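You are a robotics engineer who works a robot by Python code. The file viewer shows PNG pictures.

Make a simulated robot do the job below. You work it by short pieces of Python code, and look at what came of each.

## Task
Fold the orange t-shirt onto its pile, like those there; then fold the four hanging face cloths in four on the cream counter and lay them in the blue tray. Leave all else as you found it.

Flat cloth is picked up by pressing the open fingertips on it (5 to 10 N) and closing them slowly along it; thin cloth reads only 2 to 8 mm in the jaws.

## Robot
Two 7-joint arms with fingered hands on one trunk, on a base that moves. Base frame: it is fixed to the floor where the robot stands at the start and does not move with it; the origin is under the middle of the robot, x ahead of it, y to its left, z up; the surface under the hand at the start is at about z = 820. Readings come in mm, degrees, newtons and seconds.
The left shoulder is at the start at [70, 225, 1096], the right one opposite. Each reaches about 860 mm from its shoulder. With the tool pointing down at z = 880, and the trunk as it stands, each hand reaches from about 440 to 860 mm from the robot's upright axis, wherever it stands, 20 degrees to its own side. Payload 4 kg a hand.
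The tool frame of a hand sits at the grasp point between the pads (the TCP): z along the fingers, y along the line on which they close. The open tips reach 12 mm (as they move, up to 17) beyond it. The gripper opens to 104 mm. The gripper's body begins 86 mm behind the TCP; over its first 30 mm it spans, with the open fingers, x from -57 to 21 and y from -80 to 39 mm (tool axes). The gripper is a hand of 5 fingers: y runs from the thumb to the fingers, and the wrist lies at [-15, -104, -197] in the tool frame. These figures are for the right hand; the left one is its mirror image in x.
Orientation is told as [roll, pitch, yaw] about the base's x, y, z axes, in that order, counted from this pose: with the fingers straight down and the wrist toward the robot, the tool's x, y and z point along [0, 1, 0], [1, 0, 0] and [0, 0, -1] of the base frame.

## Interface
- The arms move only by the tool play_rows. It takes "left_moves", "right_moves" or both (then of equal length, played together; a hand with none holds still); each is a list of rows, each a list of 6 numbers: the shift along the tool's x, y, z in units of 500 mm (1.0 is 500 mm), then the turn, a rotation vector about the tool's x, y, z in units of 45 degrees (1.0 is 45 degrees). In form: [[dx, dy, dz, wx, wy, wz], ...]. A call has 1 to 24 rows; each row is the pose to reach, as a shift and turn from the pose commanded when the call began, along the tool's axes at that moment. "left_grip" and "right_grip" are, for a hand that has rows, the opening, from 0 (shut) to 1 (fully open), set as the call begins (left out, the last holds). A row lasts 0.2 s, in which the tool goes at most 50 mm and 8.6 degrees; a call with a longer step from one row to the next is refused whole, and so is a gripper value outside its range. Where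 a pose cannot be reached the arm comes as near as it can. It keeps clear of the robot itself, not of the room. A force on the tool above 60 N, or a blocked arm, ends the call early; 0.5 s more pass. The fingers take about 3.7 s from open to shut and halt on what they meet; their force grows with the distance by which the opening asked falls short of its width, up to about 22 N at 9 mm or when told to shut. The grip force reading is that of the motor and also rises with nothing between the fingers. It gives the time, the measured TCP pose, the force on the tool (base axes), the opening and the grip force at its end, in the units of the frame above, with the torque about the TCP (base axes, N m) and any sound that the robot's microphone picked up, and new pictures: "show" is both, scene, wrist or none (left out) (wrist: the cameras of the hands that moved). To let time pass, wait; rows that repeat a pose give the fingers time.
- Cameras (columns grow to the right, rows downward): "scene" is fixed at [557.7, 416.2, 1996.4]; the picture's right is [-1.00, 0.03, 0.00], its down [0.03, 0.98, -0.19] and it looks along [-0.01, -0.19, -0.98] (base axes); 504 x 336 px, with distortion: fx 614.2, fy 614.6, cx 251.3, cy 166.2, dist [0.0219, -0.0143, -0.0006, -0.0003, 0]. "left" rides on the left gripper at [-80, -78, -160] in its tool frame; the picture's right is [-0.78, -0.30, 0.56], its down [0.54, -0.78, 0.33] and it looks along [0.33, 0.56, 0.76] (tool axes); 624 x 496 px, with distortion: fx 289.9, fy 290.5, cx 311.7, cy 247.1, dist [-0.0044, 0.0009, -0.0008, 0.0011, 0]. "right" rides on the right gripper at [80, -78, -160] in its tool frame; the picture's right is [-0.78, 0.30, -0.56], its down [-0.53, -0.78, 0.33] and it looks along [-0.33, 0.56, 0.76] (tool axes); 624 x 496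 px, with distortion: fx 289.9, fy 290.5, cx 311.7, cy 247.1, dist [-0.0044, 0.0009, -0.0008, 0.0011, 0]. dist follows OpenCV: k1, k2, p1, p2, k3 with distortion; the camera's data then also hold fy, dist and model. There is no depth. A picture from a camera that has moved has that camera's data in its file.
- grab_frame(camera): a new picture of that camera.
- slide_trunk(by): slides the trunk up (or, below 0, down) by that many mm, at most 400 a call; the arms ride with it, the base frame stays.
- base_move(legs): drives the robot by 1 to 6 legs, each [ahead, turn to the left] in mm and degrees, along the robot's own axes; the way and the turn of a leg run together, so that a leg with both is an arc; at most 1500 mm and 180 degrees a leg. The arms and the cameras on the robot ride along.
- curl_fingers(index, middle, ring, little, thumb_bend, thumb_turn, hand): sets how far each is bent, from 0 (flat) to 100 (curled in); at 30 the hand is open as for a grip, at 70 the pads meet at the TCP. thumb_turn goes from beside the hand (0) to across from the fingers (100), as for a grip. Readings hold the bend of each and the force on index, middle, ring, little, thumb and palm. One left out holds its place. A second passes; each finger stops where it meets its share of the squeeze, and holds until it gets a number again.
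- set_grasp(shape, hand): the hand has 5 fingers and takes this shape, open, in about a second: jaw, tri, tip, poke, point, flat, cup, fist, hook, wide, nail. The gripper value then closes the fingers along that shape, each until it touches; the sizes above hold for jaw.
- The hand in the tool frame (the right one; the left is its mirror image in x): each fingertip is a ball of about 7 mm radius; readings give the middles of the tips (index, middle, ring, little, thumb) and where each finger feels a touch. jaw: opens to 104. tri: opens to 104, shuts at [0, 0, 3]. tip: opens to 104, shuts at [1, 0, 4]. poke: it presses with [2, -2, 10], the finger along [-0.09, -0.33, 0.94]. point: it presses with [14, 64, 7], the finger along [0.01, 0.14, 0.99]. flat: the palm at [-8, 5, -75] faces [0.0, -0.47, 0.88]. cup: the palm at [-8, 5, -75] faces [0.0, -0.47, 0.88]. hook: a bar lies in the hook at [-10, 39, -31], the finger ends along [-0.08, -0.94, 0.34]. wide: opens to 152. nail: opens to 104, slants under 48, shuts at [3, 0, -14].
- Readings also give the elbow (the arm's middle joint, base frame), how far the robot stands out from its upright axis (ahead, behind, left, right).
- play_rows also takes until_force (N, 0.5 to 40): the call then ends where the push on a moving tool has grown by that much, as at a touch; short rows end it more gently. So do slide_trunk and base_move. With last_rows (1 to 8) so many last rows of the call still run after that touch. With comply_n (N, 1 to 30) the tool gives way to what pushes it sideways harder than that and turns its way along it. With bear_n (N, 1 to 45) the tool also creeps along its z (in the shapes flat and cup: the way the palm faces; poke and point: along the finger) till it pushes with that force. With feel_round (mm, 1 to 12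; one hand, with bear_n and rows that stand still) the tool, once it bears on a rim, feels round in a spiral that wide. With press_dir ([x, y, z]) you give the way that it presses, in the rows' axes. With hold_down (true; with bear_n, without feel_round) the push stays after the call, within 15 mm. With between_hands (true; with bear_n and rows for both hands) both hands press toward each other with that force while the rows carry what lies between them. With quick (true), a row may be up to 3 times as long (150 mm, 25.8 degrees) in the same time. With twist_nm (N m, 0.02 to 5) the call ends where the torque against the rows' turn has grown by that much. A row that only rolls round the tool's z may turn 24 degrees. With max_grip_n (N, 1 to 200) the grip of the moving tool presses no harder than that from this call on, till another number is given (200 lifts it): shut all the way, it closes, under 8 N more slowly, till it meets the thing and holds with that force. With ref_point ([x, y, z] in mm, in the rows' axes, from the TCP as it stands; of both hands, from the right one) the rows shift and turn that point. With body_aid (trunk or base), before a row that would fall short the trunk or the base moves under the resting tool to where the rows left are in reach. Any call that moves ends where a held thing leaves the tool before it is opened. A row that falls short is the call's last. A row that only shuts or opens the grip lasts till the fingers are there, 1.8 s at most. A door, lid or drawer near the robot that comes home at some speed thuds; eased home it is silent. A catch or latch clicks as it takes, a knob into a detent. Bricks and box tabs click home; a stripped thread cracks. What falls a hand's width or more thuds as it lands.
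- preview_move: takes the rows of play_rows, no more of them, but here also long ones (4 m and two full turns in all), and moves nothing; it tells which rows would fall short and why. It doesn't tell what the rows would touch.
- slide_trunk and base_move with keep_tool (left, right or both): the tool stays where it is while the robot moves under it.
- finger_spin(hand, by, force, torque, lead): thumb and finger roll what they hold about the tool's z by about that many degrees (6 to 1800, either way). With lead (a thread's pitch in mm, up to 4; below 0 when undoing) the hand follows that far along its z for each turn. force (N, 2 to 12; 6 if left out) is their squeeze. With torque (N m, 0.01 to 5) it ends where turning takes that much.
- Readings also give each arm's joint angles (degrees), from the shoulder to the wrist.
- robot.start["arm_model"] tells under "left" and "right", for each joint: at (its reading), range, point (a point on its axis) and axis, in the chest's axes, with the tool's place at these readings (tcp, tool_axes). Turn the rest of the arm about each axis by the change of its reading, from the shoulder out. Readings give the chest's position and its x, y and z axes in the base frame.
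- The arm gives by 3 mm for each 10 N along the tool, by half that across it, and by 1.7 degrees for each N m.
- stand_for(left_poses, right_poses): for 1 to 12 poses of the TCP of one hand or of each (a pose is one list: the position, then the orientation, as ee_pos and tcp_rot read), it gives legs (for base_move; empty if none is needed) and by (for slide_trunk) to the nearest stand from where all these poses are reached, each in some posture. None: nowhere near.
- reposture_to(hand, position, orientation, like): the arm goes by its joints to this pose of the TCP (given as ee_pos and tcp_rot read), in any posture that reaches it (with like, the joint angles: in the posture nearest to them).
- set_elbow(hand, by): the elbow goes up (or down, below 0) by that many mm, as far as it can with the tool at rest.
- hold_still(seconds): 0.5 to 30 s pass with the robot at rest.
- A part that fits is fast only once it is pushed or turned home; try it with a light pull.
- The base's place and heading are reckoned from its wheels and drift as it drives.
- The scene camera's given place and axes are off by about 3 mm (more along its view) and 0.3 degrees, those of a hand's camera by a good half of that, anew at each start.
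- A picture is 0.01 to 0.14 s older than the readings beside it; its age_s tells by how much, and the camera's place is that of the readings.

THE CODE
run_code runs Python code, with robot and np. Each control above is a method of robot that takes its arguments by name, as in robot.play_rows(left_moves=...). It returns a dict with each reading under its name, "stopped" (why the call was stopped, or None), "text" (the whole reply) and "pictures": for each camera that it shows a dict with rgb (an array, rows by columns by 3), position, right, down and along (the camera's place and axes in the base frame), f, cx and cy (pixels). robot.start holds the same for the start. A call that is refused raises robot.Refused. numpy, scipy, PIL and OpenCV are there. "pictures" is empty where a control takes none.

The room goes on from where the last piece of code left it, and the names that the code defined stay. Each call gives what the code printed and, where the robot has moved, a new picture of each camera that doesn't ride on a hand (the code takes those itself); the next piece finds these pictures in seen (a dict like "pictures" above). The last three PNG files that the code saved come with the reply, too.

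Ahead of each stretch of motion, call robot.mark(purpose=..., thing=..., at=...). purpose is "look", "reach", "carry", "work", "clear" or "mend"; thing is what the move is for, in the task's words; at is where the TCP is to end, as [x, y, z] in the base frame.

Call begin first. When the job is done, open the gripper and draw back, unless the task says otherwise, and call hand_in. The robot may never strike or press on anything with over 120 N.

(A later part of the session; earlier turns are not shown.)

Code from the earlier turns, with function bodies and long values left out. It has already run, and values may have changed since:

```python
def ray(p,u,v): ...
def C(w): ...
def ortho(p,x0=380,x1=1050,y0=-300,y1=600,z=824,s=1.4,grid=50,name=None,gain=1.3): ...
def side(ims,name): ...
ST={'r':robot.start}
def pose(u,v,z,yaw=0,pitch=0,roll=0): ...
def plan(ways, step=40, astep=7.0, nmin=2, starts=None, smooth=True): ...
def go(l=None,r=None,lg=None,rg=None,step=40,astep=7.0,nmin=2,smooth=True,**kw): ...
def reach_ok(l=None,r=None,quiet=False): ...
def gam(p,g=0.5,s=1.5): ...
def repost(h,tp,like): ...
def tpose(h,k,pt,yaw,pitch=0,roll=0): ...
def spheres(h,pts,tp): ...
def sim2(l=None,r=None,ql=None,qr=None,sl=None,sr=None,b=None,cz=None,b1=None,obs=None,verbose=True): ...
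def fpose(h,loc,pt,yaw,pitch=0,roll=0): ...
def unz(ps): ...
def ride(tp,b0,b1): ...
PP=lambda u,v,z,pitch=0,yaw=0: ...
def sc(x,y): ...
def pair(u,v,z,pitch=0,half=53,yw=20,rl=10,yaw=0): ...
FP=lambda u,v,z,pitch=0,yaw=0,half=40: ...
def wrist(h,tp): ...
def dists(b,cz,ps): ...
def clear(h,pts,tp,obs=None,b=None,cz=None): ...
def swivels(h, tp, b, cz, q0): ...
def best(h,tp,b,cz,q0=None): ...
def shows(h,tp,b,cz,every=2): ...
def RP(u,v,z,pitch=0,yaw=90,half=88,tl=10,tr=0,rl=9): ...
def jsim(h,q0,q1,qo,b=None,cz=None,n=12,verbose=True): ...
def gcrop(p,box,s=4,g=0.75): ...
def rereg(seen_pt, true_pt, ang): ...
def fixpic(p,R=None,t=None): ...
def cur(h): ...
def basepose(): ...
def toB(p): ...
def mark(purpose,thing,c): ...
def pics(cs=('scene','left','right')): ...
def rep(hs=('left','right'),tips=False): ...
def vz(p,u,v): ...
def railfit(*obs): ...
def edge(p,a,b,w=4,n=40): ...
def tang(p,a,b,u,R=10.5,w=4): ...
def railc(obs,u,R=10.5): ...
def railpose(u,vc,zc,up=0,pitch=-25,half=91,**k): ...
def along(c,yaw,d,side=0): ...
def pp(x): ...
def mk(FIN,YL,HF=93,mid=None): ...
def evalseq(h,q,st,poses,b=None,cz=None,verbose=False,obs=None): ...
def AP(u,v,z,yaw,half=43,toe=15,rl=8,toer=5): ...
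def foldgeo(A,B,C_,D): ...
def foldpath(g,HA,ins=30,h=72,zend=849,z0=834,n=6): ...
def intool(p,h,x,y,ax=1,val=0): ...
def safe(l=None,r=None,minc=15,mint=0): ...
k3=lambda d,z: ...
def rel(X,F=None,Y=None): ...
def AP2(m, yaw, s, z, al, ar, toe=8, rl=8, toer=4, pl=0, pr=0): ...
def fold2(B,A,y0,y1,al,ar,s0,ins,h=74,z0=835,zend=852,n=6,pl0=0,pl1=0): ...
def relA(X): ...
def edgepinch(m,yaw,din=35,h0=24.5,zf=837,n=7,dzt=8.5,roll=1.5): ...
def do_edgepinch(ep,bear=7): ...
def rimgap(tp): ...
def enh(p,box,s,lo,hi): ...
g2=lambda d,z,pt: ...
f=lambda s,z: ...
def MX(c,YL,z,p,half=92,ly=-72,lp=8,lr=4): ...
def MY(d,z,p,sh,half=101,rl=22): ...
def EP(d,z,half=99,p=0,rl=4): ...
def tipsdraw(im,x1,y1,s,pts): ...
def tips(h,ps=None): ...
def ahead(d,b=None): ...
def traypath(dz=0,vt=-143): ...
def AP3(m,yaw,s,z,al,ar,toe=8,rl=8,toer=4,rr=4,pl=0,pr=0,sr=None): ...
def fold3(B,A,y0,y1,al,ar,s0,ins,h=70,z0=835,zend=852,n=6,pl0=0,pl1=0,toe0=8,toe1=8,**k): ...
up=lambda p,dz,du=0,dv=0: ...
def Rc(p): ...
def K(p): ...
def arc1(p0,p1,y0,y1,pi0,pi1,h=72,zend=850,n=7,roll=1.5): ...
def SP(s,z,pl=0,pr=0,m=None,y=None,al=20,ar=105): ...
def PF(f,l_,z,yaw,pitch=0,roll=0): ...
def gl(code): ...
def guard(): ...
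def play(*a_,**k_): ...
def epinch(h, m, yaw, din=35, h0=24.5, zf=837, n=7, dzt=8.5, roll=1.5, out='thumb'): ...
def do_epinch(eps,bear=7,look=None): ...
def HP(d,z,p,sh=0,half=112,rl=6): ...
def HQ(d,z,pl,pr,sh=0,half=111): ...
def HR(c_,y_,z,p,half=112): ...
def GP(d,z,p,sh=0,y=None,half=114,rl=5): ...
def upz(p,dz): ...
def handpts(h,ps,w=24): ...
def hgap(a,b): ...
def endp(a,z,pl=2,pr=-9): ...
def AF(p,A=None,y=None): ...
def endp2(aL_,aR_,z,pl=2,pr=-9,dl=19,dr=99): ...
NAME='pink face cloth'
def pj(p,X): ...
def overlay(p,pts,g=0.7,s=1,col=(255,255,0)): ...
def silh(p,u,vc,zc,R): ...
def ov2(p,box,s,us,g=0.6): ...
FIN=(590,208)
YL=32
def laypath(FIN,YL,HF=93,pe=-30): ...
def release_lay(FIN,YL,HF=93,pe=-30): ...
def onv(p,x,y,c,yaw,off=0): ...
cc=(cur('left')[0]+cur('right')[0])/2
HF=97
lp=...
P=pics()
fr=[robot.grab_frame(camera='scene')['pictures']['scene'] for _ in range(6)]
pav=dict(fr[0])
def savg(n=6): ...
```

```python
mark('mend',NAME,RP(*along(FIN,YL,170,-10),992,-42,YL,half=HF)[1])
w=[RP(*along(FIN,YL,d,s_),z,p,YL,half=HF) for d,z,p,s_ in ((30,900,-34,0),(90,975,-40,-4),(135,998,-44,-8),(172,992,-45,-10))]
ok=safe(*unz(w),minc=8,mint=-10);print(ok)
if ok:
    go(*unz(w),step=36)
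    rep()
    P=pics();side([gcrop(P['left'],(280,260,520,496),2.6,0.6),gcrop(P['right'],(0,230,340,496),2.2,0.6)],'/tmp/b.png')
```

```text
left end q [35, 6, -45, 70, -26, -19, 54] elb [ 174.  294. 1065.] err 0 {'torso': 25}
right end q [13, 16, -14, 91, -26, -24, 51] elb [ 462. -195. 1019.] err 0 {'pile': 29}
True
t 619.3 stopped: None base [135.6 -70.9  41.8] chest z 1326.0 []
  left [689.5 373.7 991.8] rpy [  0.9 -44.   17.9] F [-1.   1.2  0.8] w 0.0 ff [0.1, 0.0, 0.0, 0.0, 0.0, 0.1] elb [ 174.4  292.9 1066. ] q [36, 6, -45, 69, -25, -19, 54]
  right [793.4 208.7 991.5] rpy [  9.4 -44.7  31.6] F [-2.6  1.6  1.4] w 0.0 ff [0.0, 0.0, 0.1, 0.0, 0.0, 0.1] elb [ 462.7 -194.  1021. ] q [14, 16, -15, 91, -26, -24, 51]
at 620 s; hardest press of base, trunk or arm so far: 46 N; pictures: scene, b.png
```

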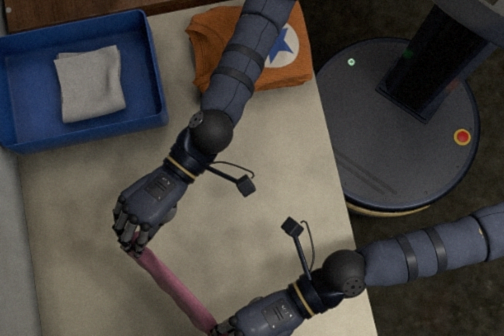

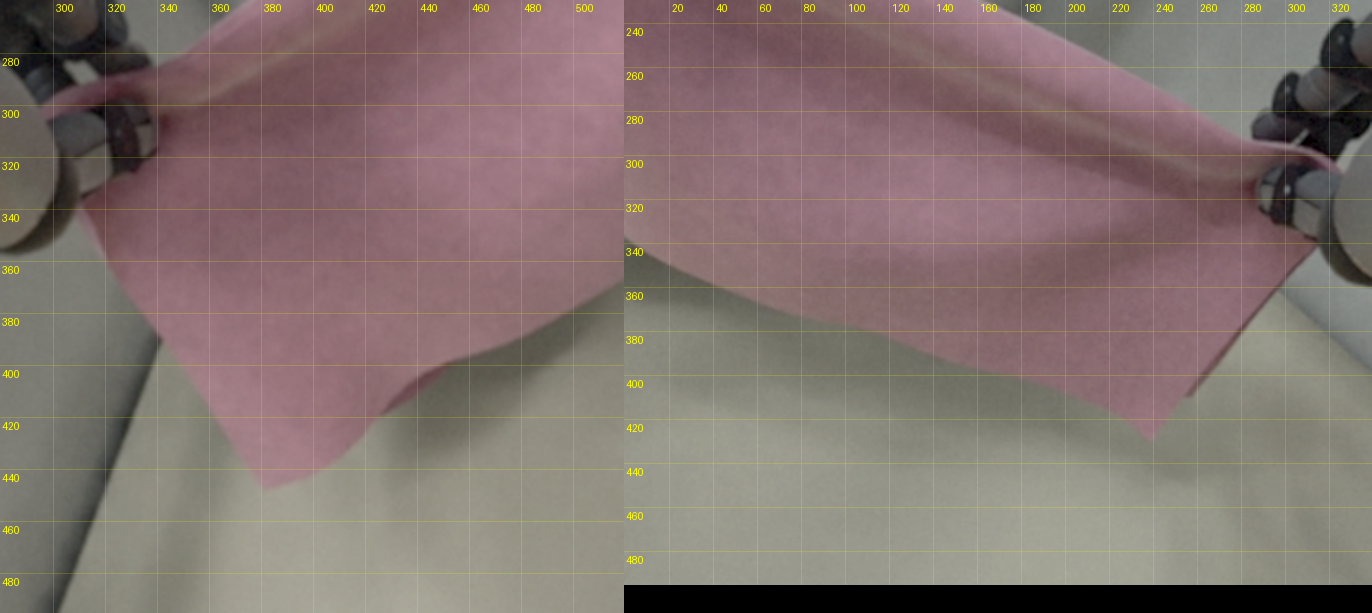

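```python
mark('carry',NAME,RP(*along(FIN,YL,-12),841,-30,YL,half=HF)[1])
lp=[RP(*along(FIN,YL,d,s_),z,p,YL,half=HF) for d,z,p,s_ in ((160,975,-45,-9),(132,961,-44,-7),(102,944,-42,-4),(70,914,-38,-2),(36,876,-34,0),(5,847,-30,0),(-12,841,-30,0))]
print(safe(*unz(lp),minc=8,mint=-10))
go(*unz(lp),step=30)
rep(tips=True)
P=pics();side([gam(P['left'],0.7,1),gam(P['right'],0.7,1)],'/tmp/b.png')
ortho(savg(),480,820,40,420,z=826,s=2.6,grid=20,name='/tmp/a.png')
```

```text
left end q [10, 17, -47, 88, -28, -26, 55] elb [  38.  250. 1013.] err 0 {'torso': 23}
right end q [-15, 9, -13, 101, -35, -23, 53] elb [ 323. -271. 1005.] err 0 {'pile': 15, 'torso': 33}
True
t 622.6 stopped: None base [135.6 -70.9  41.8] chest z 1325.3 []
  left [528.1 283.  840.9] rpy [ -3.2 -29.5  20.8] F [-0.2  1.8  2.2] w 0.0 ff [0.0, 0.0, 0.1, 0.0, 0.1, 0.1] elb [  37.9  247.  1012. ] q [10, 16, -47, 88, -28, -26, 55]
    tips [[538.5, 278.3, 839.7], [530.5, 295.1, 839.2], [515.1, 306.9, 839.5], [510.5, 321.2, 850.4], [522.7, 278.9, 833.4]]
  right [630.9 118.5 840.4] rpy [  8.9 -30.2  32.3] F [-1.5  1.8  1.5] w 0.0 ff [0.0, 0.1, 0.1, 0.1, 0.1, 0.0] elb [ 321.2 -270.6 1004. ] q [-14, 9, -12, 101, -34, -22, 52]
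    tips [[631.0, 127.8, 839.5], [642.6, 114.8, 838.2], [646.7, 96.8, 838.9], [653.4, 80.1, 845.5], [625.2, 112.7, 832.5]]
at 623 s; hardest press of base, trunk or arm so far: 46 N; pictures: scene, b.png, a.png
```

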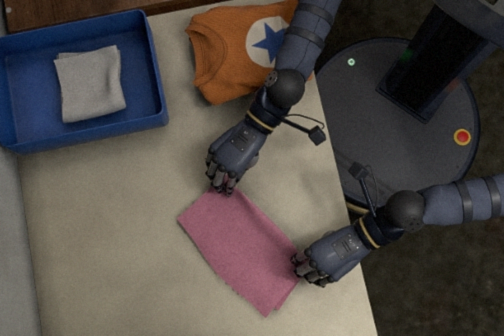

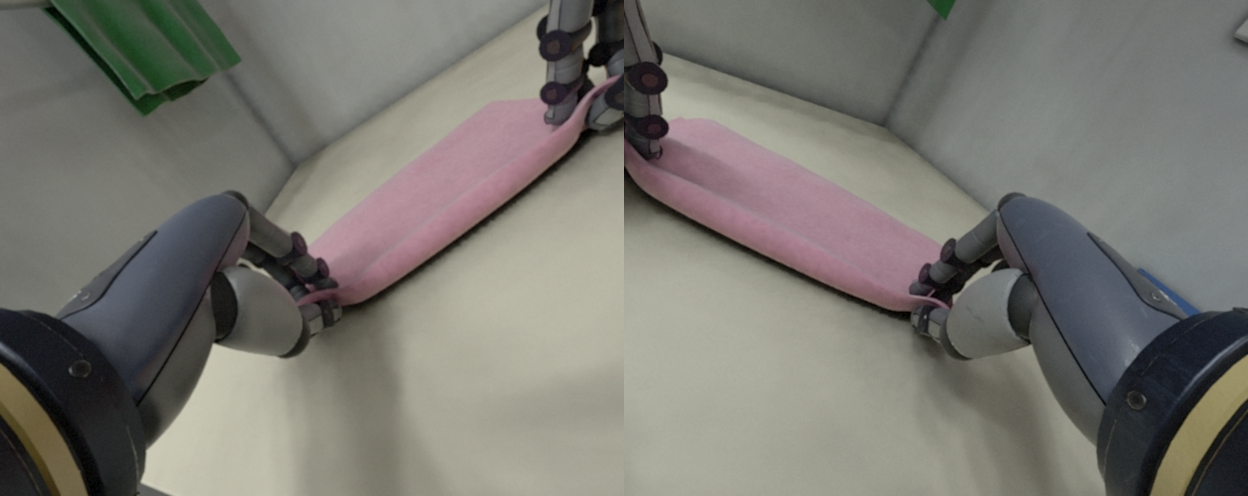

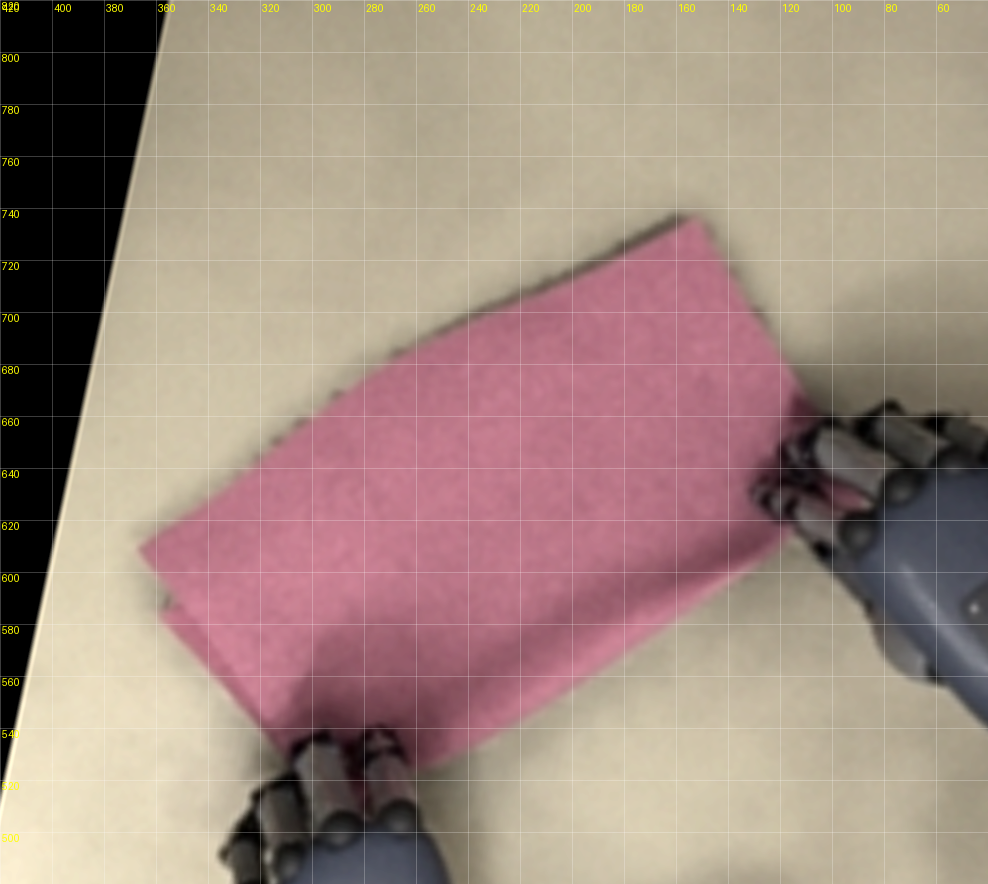

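```python
F2_=along(FIN,YL,-12)
mark('clear',NAME,RP(*along(F2_,YL,-36),895,-15,YL,half=HF)[1])
go(*RP(*along(F2_,YL,-4),845,-29,YL,half=HF),lg=0.29,rg=0.29,nmin=5)
rep()
b=[RP(*along(F2_,YL,-30),848,-26,YL,half=HF),RP(*along(F2_,YL,-33),890,-14,YL,half=HF)]
print(safe(*unz(b),minc=8,mint=-10))
if ST['ok']: go(*unz(b),step=22)
rep()
P=pics();side([gam(P['left'],0.7,1),gam(P['right'],0.7,1)],'/tmp/b.png')
side([ortho(savg(),460,780,60,400,z=826,s=2,grid=20),ortho(P['left'],460,780,60,400,z=826,s=2,grid=20,gain=1.8)],'/tmp/a.png')
```

```text
t 624.0 stopped: None base [135.6 -70.9  41.8] chest z 1325.3 []
  left [526.5 282.4 844.7] rpy [ -3.7 -28.5  20.5] F [0.9 2.6 1. ] w 30.9 ff [0.1, 0.0, 0.1, 0.0, 0.0, 0.1] elb [  36.9  256.5 1015. ] q [11, 18, -48, 90, -24, -28, 54]
  right [628.3 117.7 844.9] rpy [  9.3 -29.1  31.6] F [-0.5  2.4  0.8] w 30.6 ff [0.0, 0.1, 0.1, 0.0, 0.1, 0.1] elb [ 323.5 -274.2 1005. ] q [-15, 10, -13, 102, -33, -25, 52]
left end q [20, 24, -55, 104, 2, -52, 46] elb [  46.  311. 1041.] err 0 {}
right end q [-11, 20, -19, 118, -10, -55, 44] elb [ 380. -299. 1015.] err 0 {'pile': 20, 'torso': 34}
True
t 625.5 stopped: None base [135.6 -70.9  41.8] chest z 1325.9 []
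  left [499.7 265.2 889.6] rpy [ -6.5 -13.7  21.8] F [-1.   0.9 -0.6] w 30.6 ff [0.0, 0.1, 0.0, 0.0, 0.0, 0.0] elb [  45.2  311.  1041. ] q [20, 24, -55, 104, 2, -52, 46]
  right [602.7 101.5 890.5] rpy [  8.6 -13.9  32.2] F [-0.   1.  -0.4] w 30.6 ff [0.0, 0.0, 0.1, 0.1, 0.0, 0.0] elb [ 384.2 -300.3 1017. ] q [-10, 21, -20, 118, -10, -55, 45]
at 625 s; hardest press of base, trunk or arm so far: 46 N; pictures: scene, b.png, a.png
```

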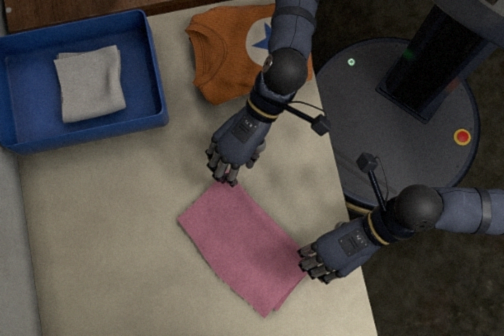

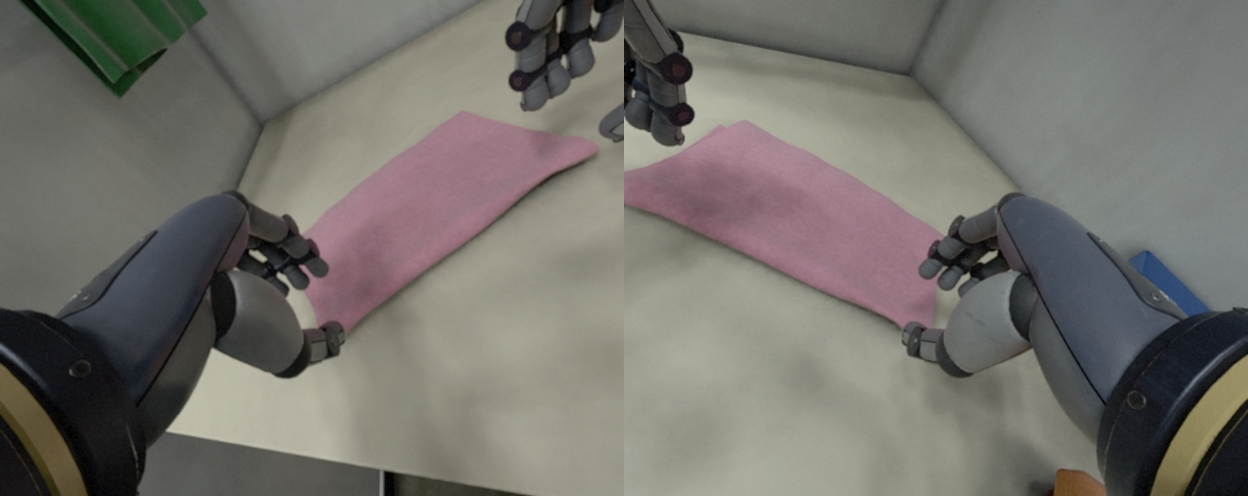

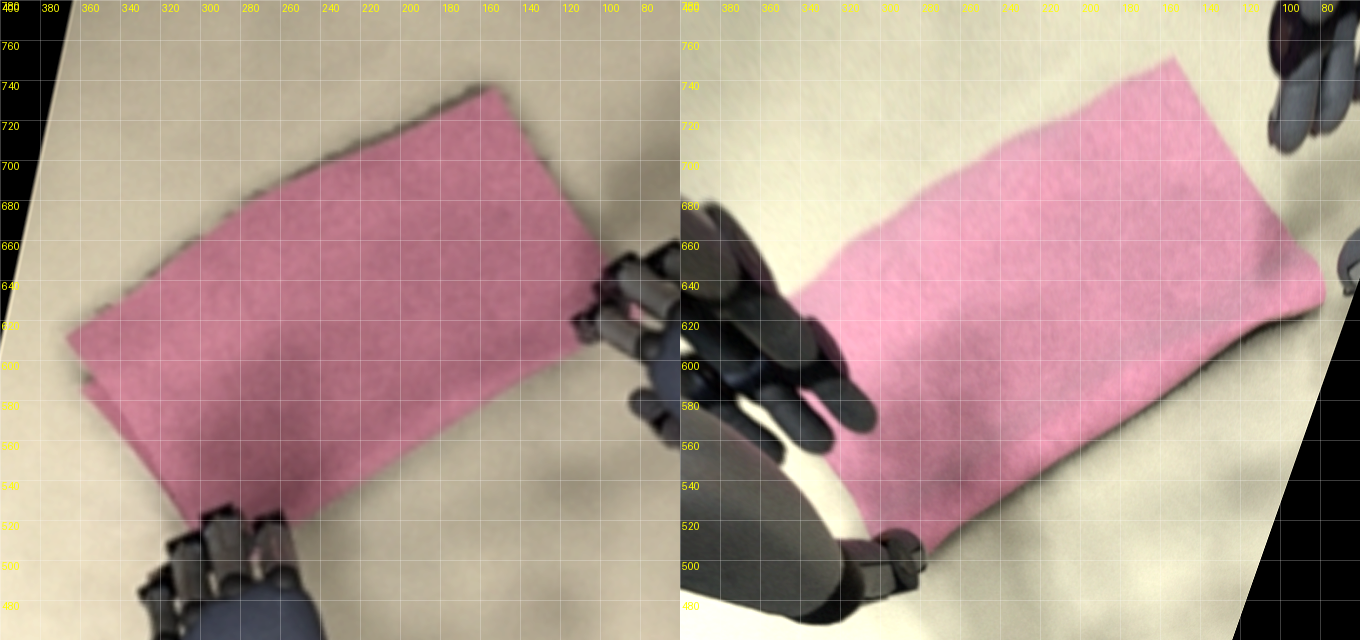

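```python
side([ortho(P['right'],460,660,220,400,z=827,s=3.2,grid=20,gain=1.8),ortho(P['right'],580,780,40,220,z=827,s=3.2,grid=20,gain=1.8)],'/tmp/a.png')
side([ortho(P['left'],460,660,220,400,z=827,s=3.2,grid=20,gain=1.6),ortho(P['left'],580,780,40,220,z=832,s=3.2,grid=20,gain=1.6)],'/tmp/b.png')
```

```text
at 625 s; hardest press of base, trunk or arm so far: 46 N; pictures: a.png, b.png
```

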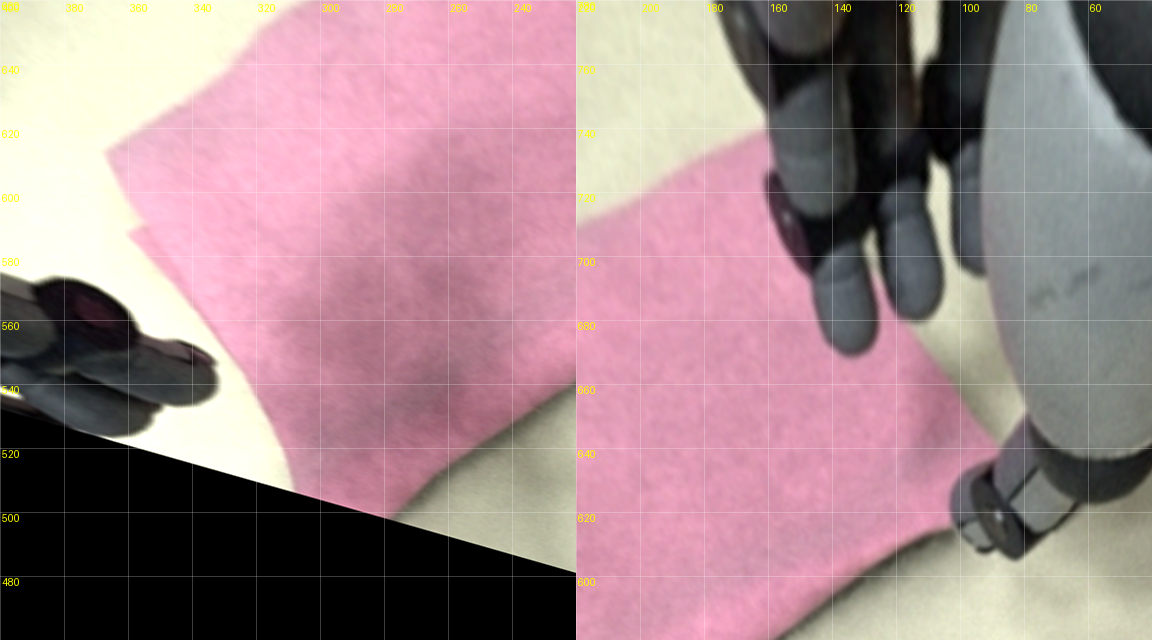

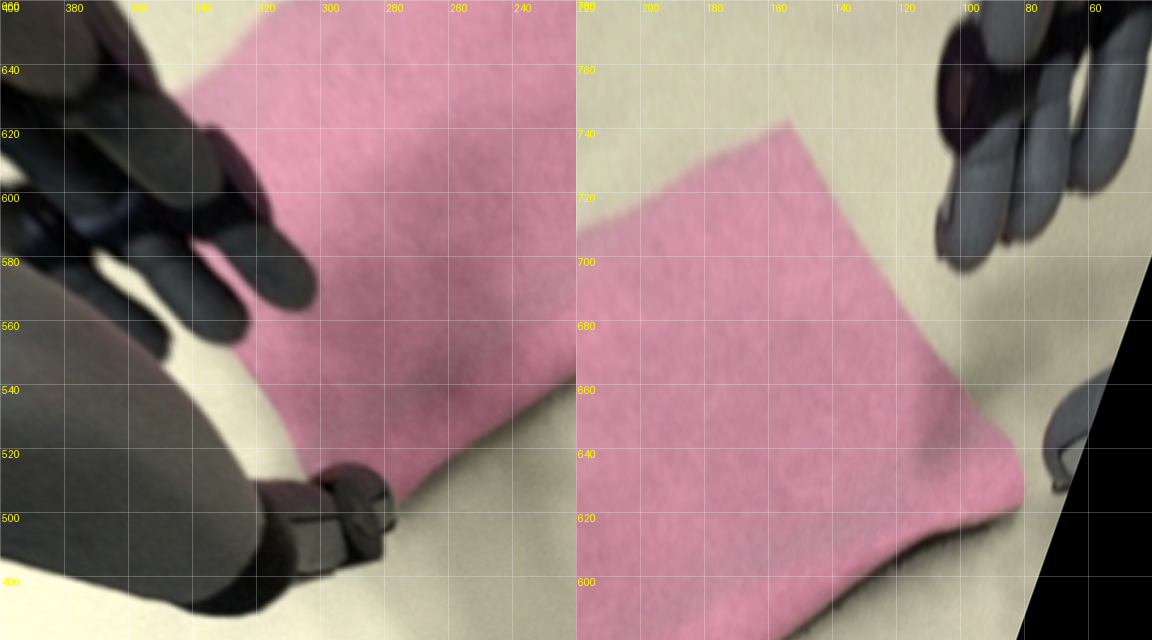

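```python
B_=(488,294);y0=30.5;A_=(619,84);y1=30.5;toe=19
def mk_eps(B_,y0,dl=16,dr=103,sl=0,sr=0):
    eL=epinch('left',along(B_,y0,dl,sl),y0-90+toe,din=35,h0=24.5,zf=832.6,n=6,dzt=4.4,roll=4.5)
    eR=epinch('right',along(B_,y0,dr,sr),y0-94,din=39,h0=27.5,zf=832.6,n=6,dzt=4.6,roll=2,out='fingers')
    return eL,eR
eL,eR=mk_eps(B_,y0,16,102,0,2)
Lw=[pose(498,275,893,0,-9,-2),pose(503,287,885,-28,-6,3),upz(eL[0],20)]
Rw=[pose(640,165,897,58,-8,6),pose(632,268,895,94,0,3),upz(eR[0],20)]
pl=plan({'left':Lw,'right':Rw});print([round(hgap(a,b)) for a,b in zip(pl['left'],pl['right'])])
ok=safe(Lw,Rw,minc=10,mint=-3) and reach_ok(Lw+[eL[0],eL[-1]],Rw+[eR[0],eR[-1]]);print(ok)
if ok:
    mark('reach',NAME,eL[0])
    go(Lw,Rw,lg=0.33,rg=0.39)
    rep(tips=True)
    P=pics()
    side([tipsdraw(ortho(P[c],450,670,220,420,z=825,s=3,grid=20,gain=1.7),670,420,3,tips('left',eL[0])+tips('right',eR[0])) for c in ('left','right')],'/tmp/a.png')
    side([gam(P['left'],0.7,1),gam(P['right'],0.7,1)],'/tmp/c.png')
```

```text
[58, 77, 95, 109, 102, 86, 70, 56, 45, 38, 31, 23, 5, -2]
left end q [52, 28, -82, 77, 88, -37, -50] elb [ 124.  404. 1143.] err 0 {}
right end q [51, 3, -54, 42, 68, -59, -53] elb [ 536.  -16. 1128.] err 0 {'torso': 26}
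True
t 628.7 stopped: None base [135.6 -70.9  41.8] chest z 1325.7 []
  left [509.7 296.1 854.6] rpy [  4.6  -5.2 -40.5] F [-0.4 -0.4 -0.4] w 34.3 ff [0.1, 0.1, 0.0, 0.0, 0.1, 0.1] elb [ 122.3  402.2 1140. ] q [51, 28, -81, 76, 88, -38, -51]
    tips [[524.7, 275.4, 851.7], [534.9, 289.3, 854.3], [546.6, 300.1, 859.0], [554.3, 312.0, 873.0], [491.6, 312.4, 849.5]]
  right [580.4 337.8 854. ] rpy [  2.1   4.9 116.9] F [ 0.6  1.1 -0.3] w 39.8 ff [0.0, 0.1, 0.0, 0.1, 0.0, 0.1] elb [ 531.6  -12.8 1129. ] q [51, 2, -52, 41, 67, -60, -54]
    tips [[562.4, 359.1, 847.9], [577.8, 366.6, 847.3], [592.4, 375.3, 850.9], [604.7, 384.8, 860.7], [592.9, 313.3, 852.9]]
at 629 s; hardest press of base, trunk or arm so far: 46 N; pictures: scene, a.png, c.png
```

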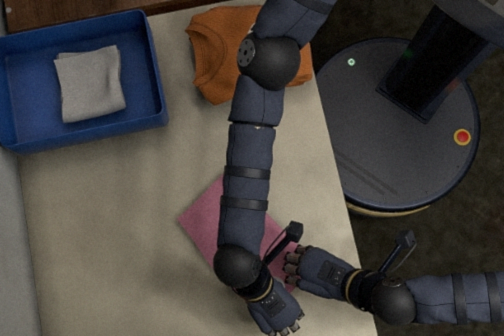

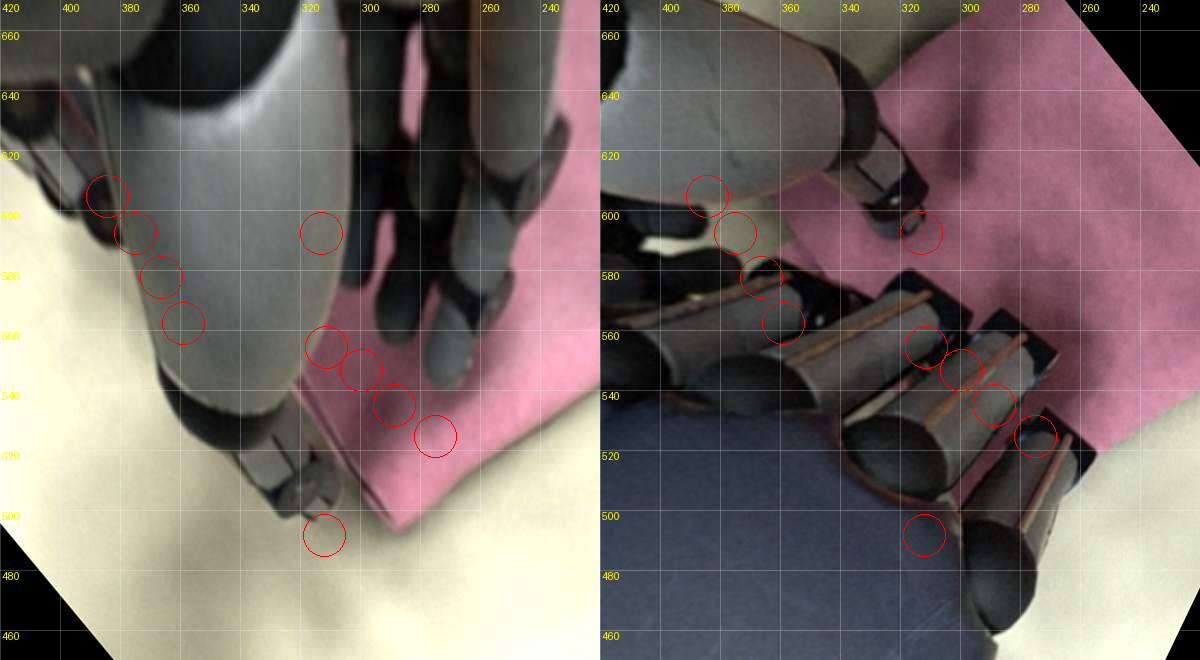

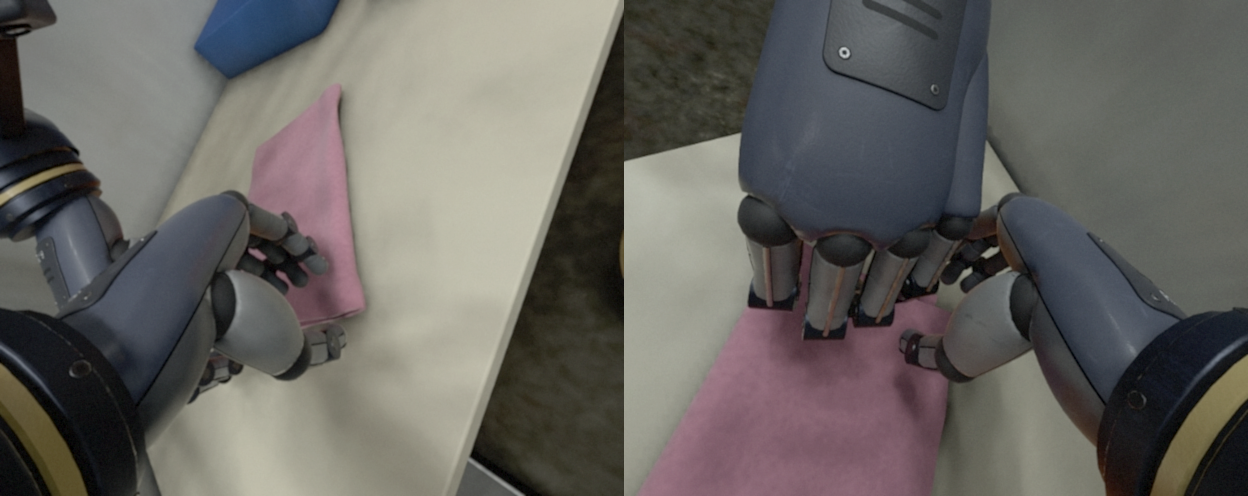

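```python
eL,eR=mk_eps(B_,y0,16,103,-6,1)
print([round(hgap(a,b)) for a,b in zip(eL,eR)][::3])
mark('work',NAME,eL[-1])
do_epinch({'left':eL,'right':eR})
pL=cur('left')[0];pR=cur('right')[0];print(AF(pL),AF(pR))
def fp(aL_,aR_,z,dl,dr,t):
    # t: 0 at the start of the fold, 1 at its end
    return pose(*along(A_,y1,dl,aL_),z,y1-90+toe+2*t,-14+16*t,4.5),pose(*along(A_,y1,dr,aR_),z,y1+86,13-22*t,2)
dl,dr=AF(pL)[0],AF(pR)[0]
a0=(AF(pL)[1],AF(pR)[1])
w0=fp(a0[0]-16,a0[1]-16,864,dl,dr,0.08)
go(*w0,step=18)
rep(tips=True)
P=pics(('left','right'))
side([gcrop(P['left'],(200,200,420,420),3,0.7),gcrop(P['right'],(180,200,400,420),3,0.7)],'/tmp/a.png')
```

```text
[-1, -4, -4, -4]
t 630.9 stopped: None base [135.6 -70.9  41.8] chest z 1325.8 []
  left [513.3 290.6 834.6] rpy [  4.8  -5.4 -40.4] F [-0.6  3.   6.3] w 34.7 ff [0.1, 0.1, 0.1, 0.0, 1.2, 0.1] elb [ 129.1  391.4 1129. ] q [49, 25, -80, 72, 88, -37, -54]
    tips [[529.5, 271.2, 832.7], [538.6, 283.8, 834.5], [550.2, 294.6, 839.2], [557.8, 306.5, 853.2], [495.2, 306.8, 829.4]]
  right [580.9 336.9 833. ] rpy [  1.5   4.5 116.2] F [0.4 1.5 6.9] w 41.1 ff [0.7, 0.6, 0.0, 0.0, 0.1, 0.0] elb [ 522.7   -6.7 1126. ] q [51, 0, -51, 35, 68, -57, -58]
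    tips [[563.1, 358.5, 827.0], [578.5, 365.8, 826.6], [593.2, 374.2, 830.4], [605.6, 383.5, 840.4], [593.1, 312.3, 831.7]]
t 633.2 stopped: None base [135.6 -70.9  41.8] chest z 1325.7 []
  left [525.2 280.6 836.4] rpy [  4.5 -14.7 -40.5] F [-0.7  3.3  4.8] w 0.0 ff [0.0, 0.0, 0.0, 0.0, 0.0, 0.0] elb [ 118.3  375.4 1106.1] q [44, 24, -72, 69, 100, -36, -70]
    tips [[525.7, 274.3, 833.0], [534.4, 285.7, 834.2], [543.0, 300.8, 837.4], [549.8, 313.9, 851.4], [520.2, 287.0, 830.9]]
  right [587.5 321.9 833.3] rpy [  2.2  15.5 116.3] F [-0.1  0.7  6.3] w 0.0 ff [0.0, 0.0, 0.0, 0.0, 0.0, 0.1] elb [ 518.3   14.8 1144. ] q [55, -3, -56, 30, 62, -62, -52]
    tips [[581.3, 321.8, 827.9], [596.6, 328.9, 826.6], [612.5, 334.0, 832.6], [624.2, 344.7, 842.5], [591.2, 310.7, 833.1]]
(np.float64(19.0), np.float64(217.0)) (np.float64(93.6), np.float64(221.0))
t 634.4 stopped: None base [135.6 -70.9  41.8] chest z 1325.6 []
  left [532.7 266.9 860. ] rpy [  4.3 -12.9 -40.6] F [ 2.6  3.2 -0.3] w 0.0 ff [0.0, 0.0, 0.0, 0.1, 0.1, 0.1] elb [ 125.8  386.  1120. ] q [47, 25, -76, 75, 93, -35, -58]
    tips [[530.8, 259.4, 856.5], [544.1, 274.4, 856.9], [551.0, 287.6, 861.4], [557.8, 299.9, 875.0], [527.7, 275.1, 856.6]]
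  right [597.5 306.3 859.7] rpy [  2.5  11.6 116.5] F [-1.4  1.5 -0.5] w 0.0 ff [0.1, 0.2, 0.1, 0.0, 0.0, 0.1] elb [ 544.5  -28.1 1129. ] q [52, 6, -54, 46, 63, -66, -48]
    tips [[590.8, 307.7, 853.8], [605.0, 313.8, 853.7], [622.4, 318.6, 858.8], [634.5, 328.6, 868.9], [600.5, 298.1, 857.5]]
at 634 s; hardest press of base, trunk or arm so far: 46 N; pictures: scene, a.png
```

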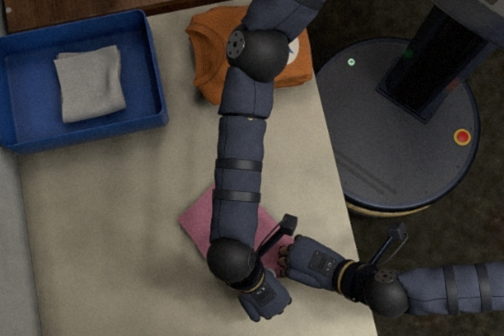

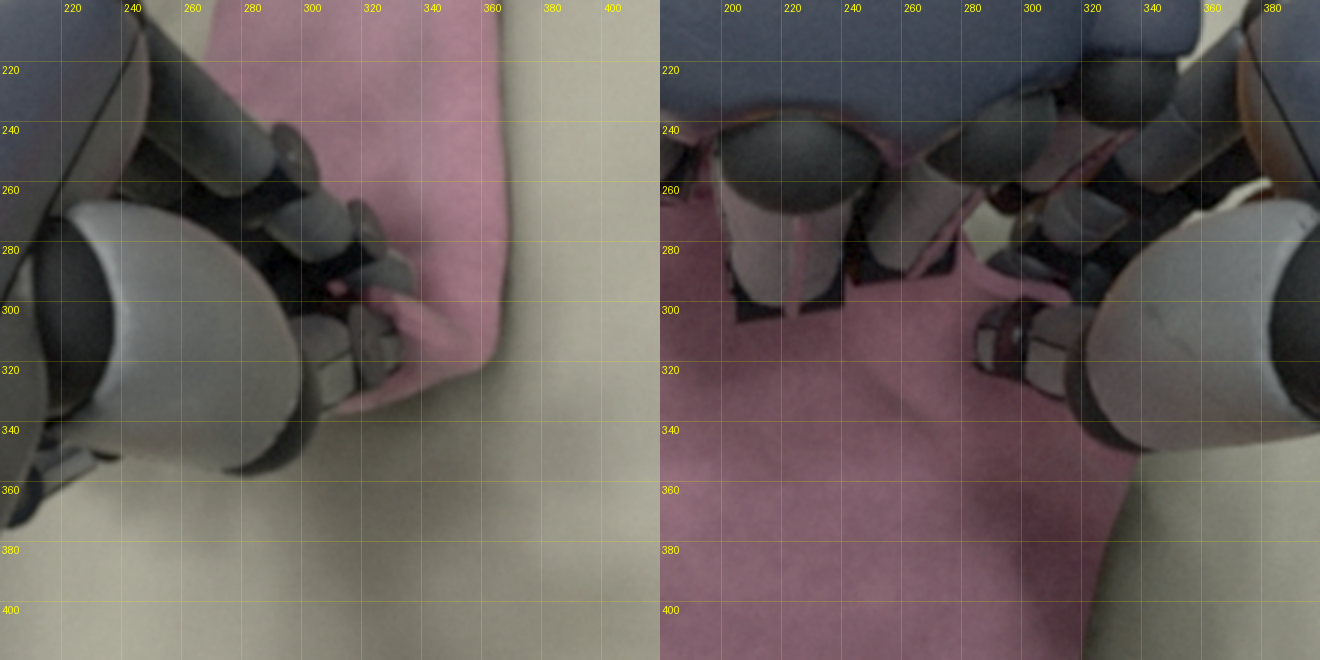

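```python
w=[fp(172,175,889,dl,dr,0.25),fp(130,131,903,dl,dr,0.5),fp(90,90,897,dl,dr,0.75),fp(64,64,876,dl,dr,0.92)]
ok=safe(*unz(w),minc=8,mint=-5);print(ok)
if ok:
    go(*unz(w),step=26)
    rep()
    P=pics()
    side([ortho(P['left'],510,790,40,290,z=828,s=2.5,grid=20,gain=1.7),ortho(savg(),510,790,40,290,z=830,s=2.5,grid=20,gain=1.4)],'/tmp/a.png')
    side([gcrop(P['left'],(200,180,460,496),2.3,0.7),gcrop(P['right'],(60,200,400,470),2.2,0.7)],'/tmp/b.png')
```

```text
left end q [57, 4, -88, 69, 65, -43, -17] elb [ 244.  329. 1146.] err 0 {'torso': 29}
right end q [37, 29, -39, 66, 84, -65, -67] elb [ 577. -177. 1098.] err 0 {}
True
t 636.5 stopped: None base [135.6 -70.9  41.8] chest z 1326.0 []
  left [603.6 148.9 875.8] rpy [  4.7   1.  -38.4] F [ 3.8  3.7 -1.3] w 0.0 ff [0.0, 0.1, 0.1, 0.1, 0.0, 0.0] elb [ 243.3  325.5 1145. ] q [56, 3, -87, 68, 64, -43, -17]
  right [667.6 186.6 876.5] rpy [  1.8  -7.5 116.7] F [-4.   0.5  0. ] w 0.0 ff [0.0, 0.0, 0.1, 0.0, 0.0, 0.0] elb [ 574.4 -176.4 1097. ] q [36, 28, -38, 66, 84, -66, -68]
at 636 s; hardest press of base, trunk or arm so far: 46 N; pictures: scene, a.png, b.png
```

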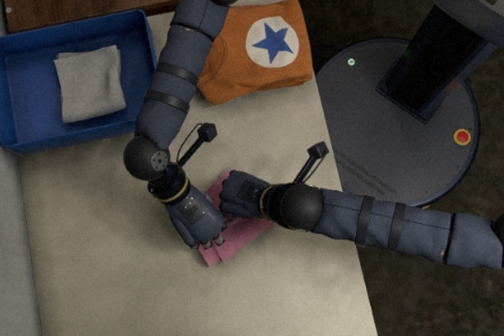

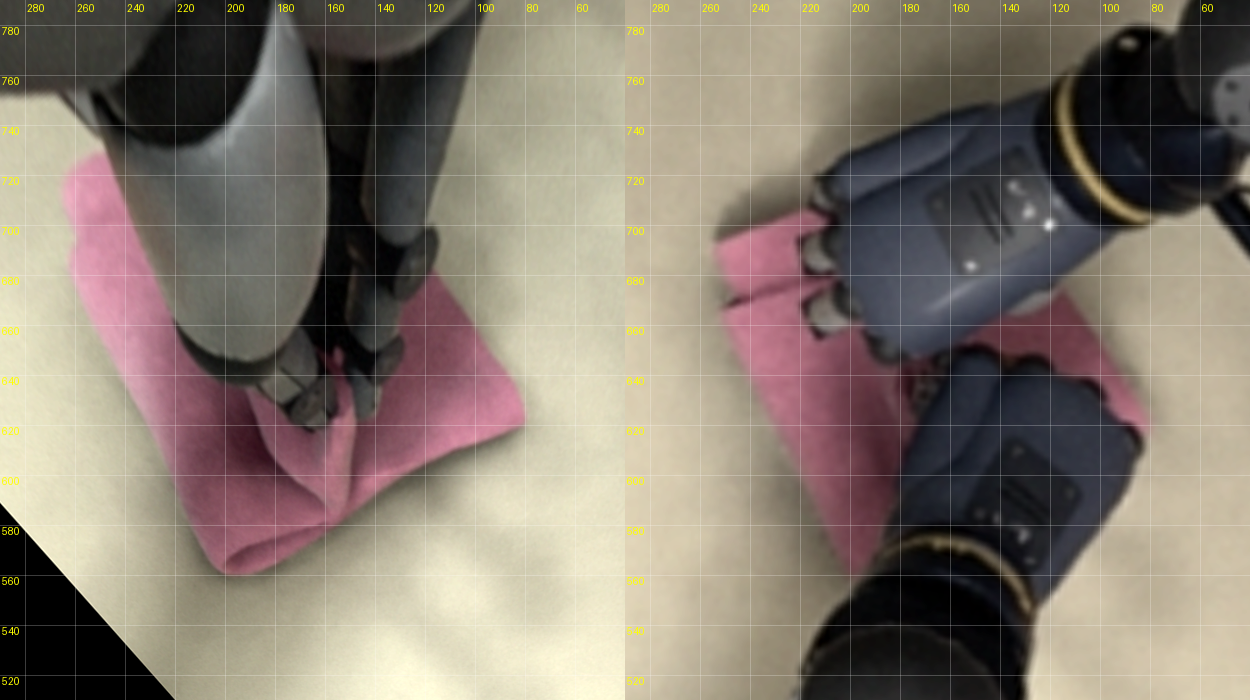

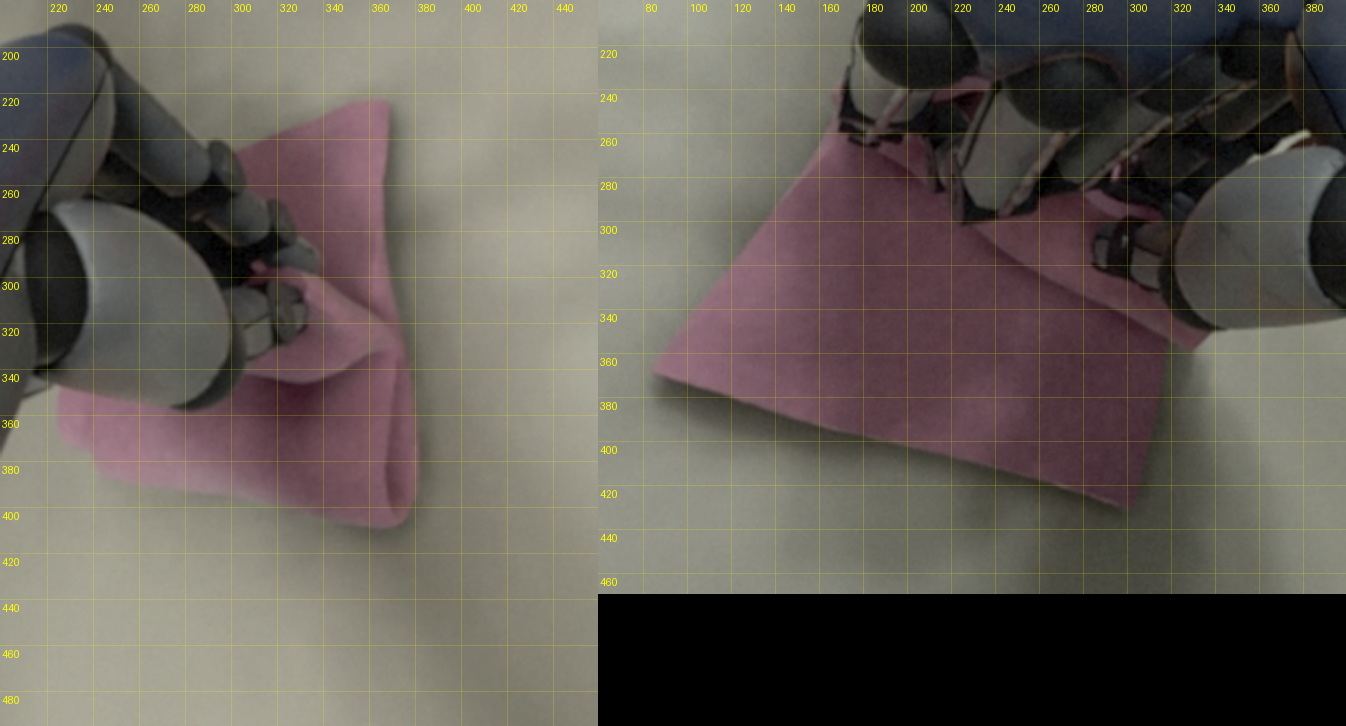

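```python
w=[fp(46,56,868,dl+1,dr,1),fp(32,50,858,dl+1,dr,1)]
print([round(hgap(*x)) for x in w],[np.linalg.norm(x[0][0]-x[1][0]) for x in w])
ok=safe(*unz(w),minc=8,mint=-6);print(ok)
if ok:
    go(*unz(w),step=16)
    rep()
    P=pics()
    side([ortho(P['left'],510,790,40,290,z=828,s=2.5,grid=20,gain=1.7),ortho(savg(),510,790,40,290,z=830,s=2.5,grid=20,gain=1.4)],'/tmp/a.png')
    side([gcrop(P['left'],(200,180,460,496),2.3,0.7),gcrop(P['right'],(60,200,400,470),2.2,0.7)],'/tmp/b.png')
```

```text
[-14, -14] [np.float64(74.27624115422103), np.float64(75.76912299875195)]
left end q [55, -3, -88, 61, 63, -42, -18] elb [ 265.  295. 1140.] err 1 {'torso': 15}
right end q [35, 29, -36, 62, 86, -65, -73] elb [ 571. -181. 1092.] err 0 {}
True
t 637.7 stopped: None base [135.6 -70.9  41.8] chest z 1326.0 []
  left [619.  121.6 857.6] rpy [  4.5   1.8 -38.4] F [ 1.8  2.3 -0.4] w 0.0 ff [0.0, 0.0, 0.1, 0.0, 0.0, 0.1] elb [ 262.7  293.4 1138. ] q [55, -3, -87, 60, 63, -42, -18]
  right [674.7 174.5 858.8] rpy [  2.1  -8.8 116.6] F [-1.6  0.2  0.4] w 0.0 ff [0.0, 0.0, 0.0, 0.0, 0.1, 0.1] elb [ 570.8 -178.6 1094. ] q [35, 28, -36, 62, 86, -66, -74]
at 638 s; hardest press of base, trunk or arm so far: 46 N; pictures: scene, a.png, b.png
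```

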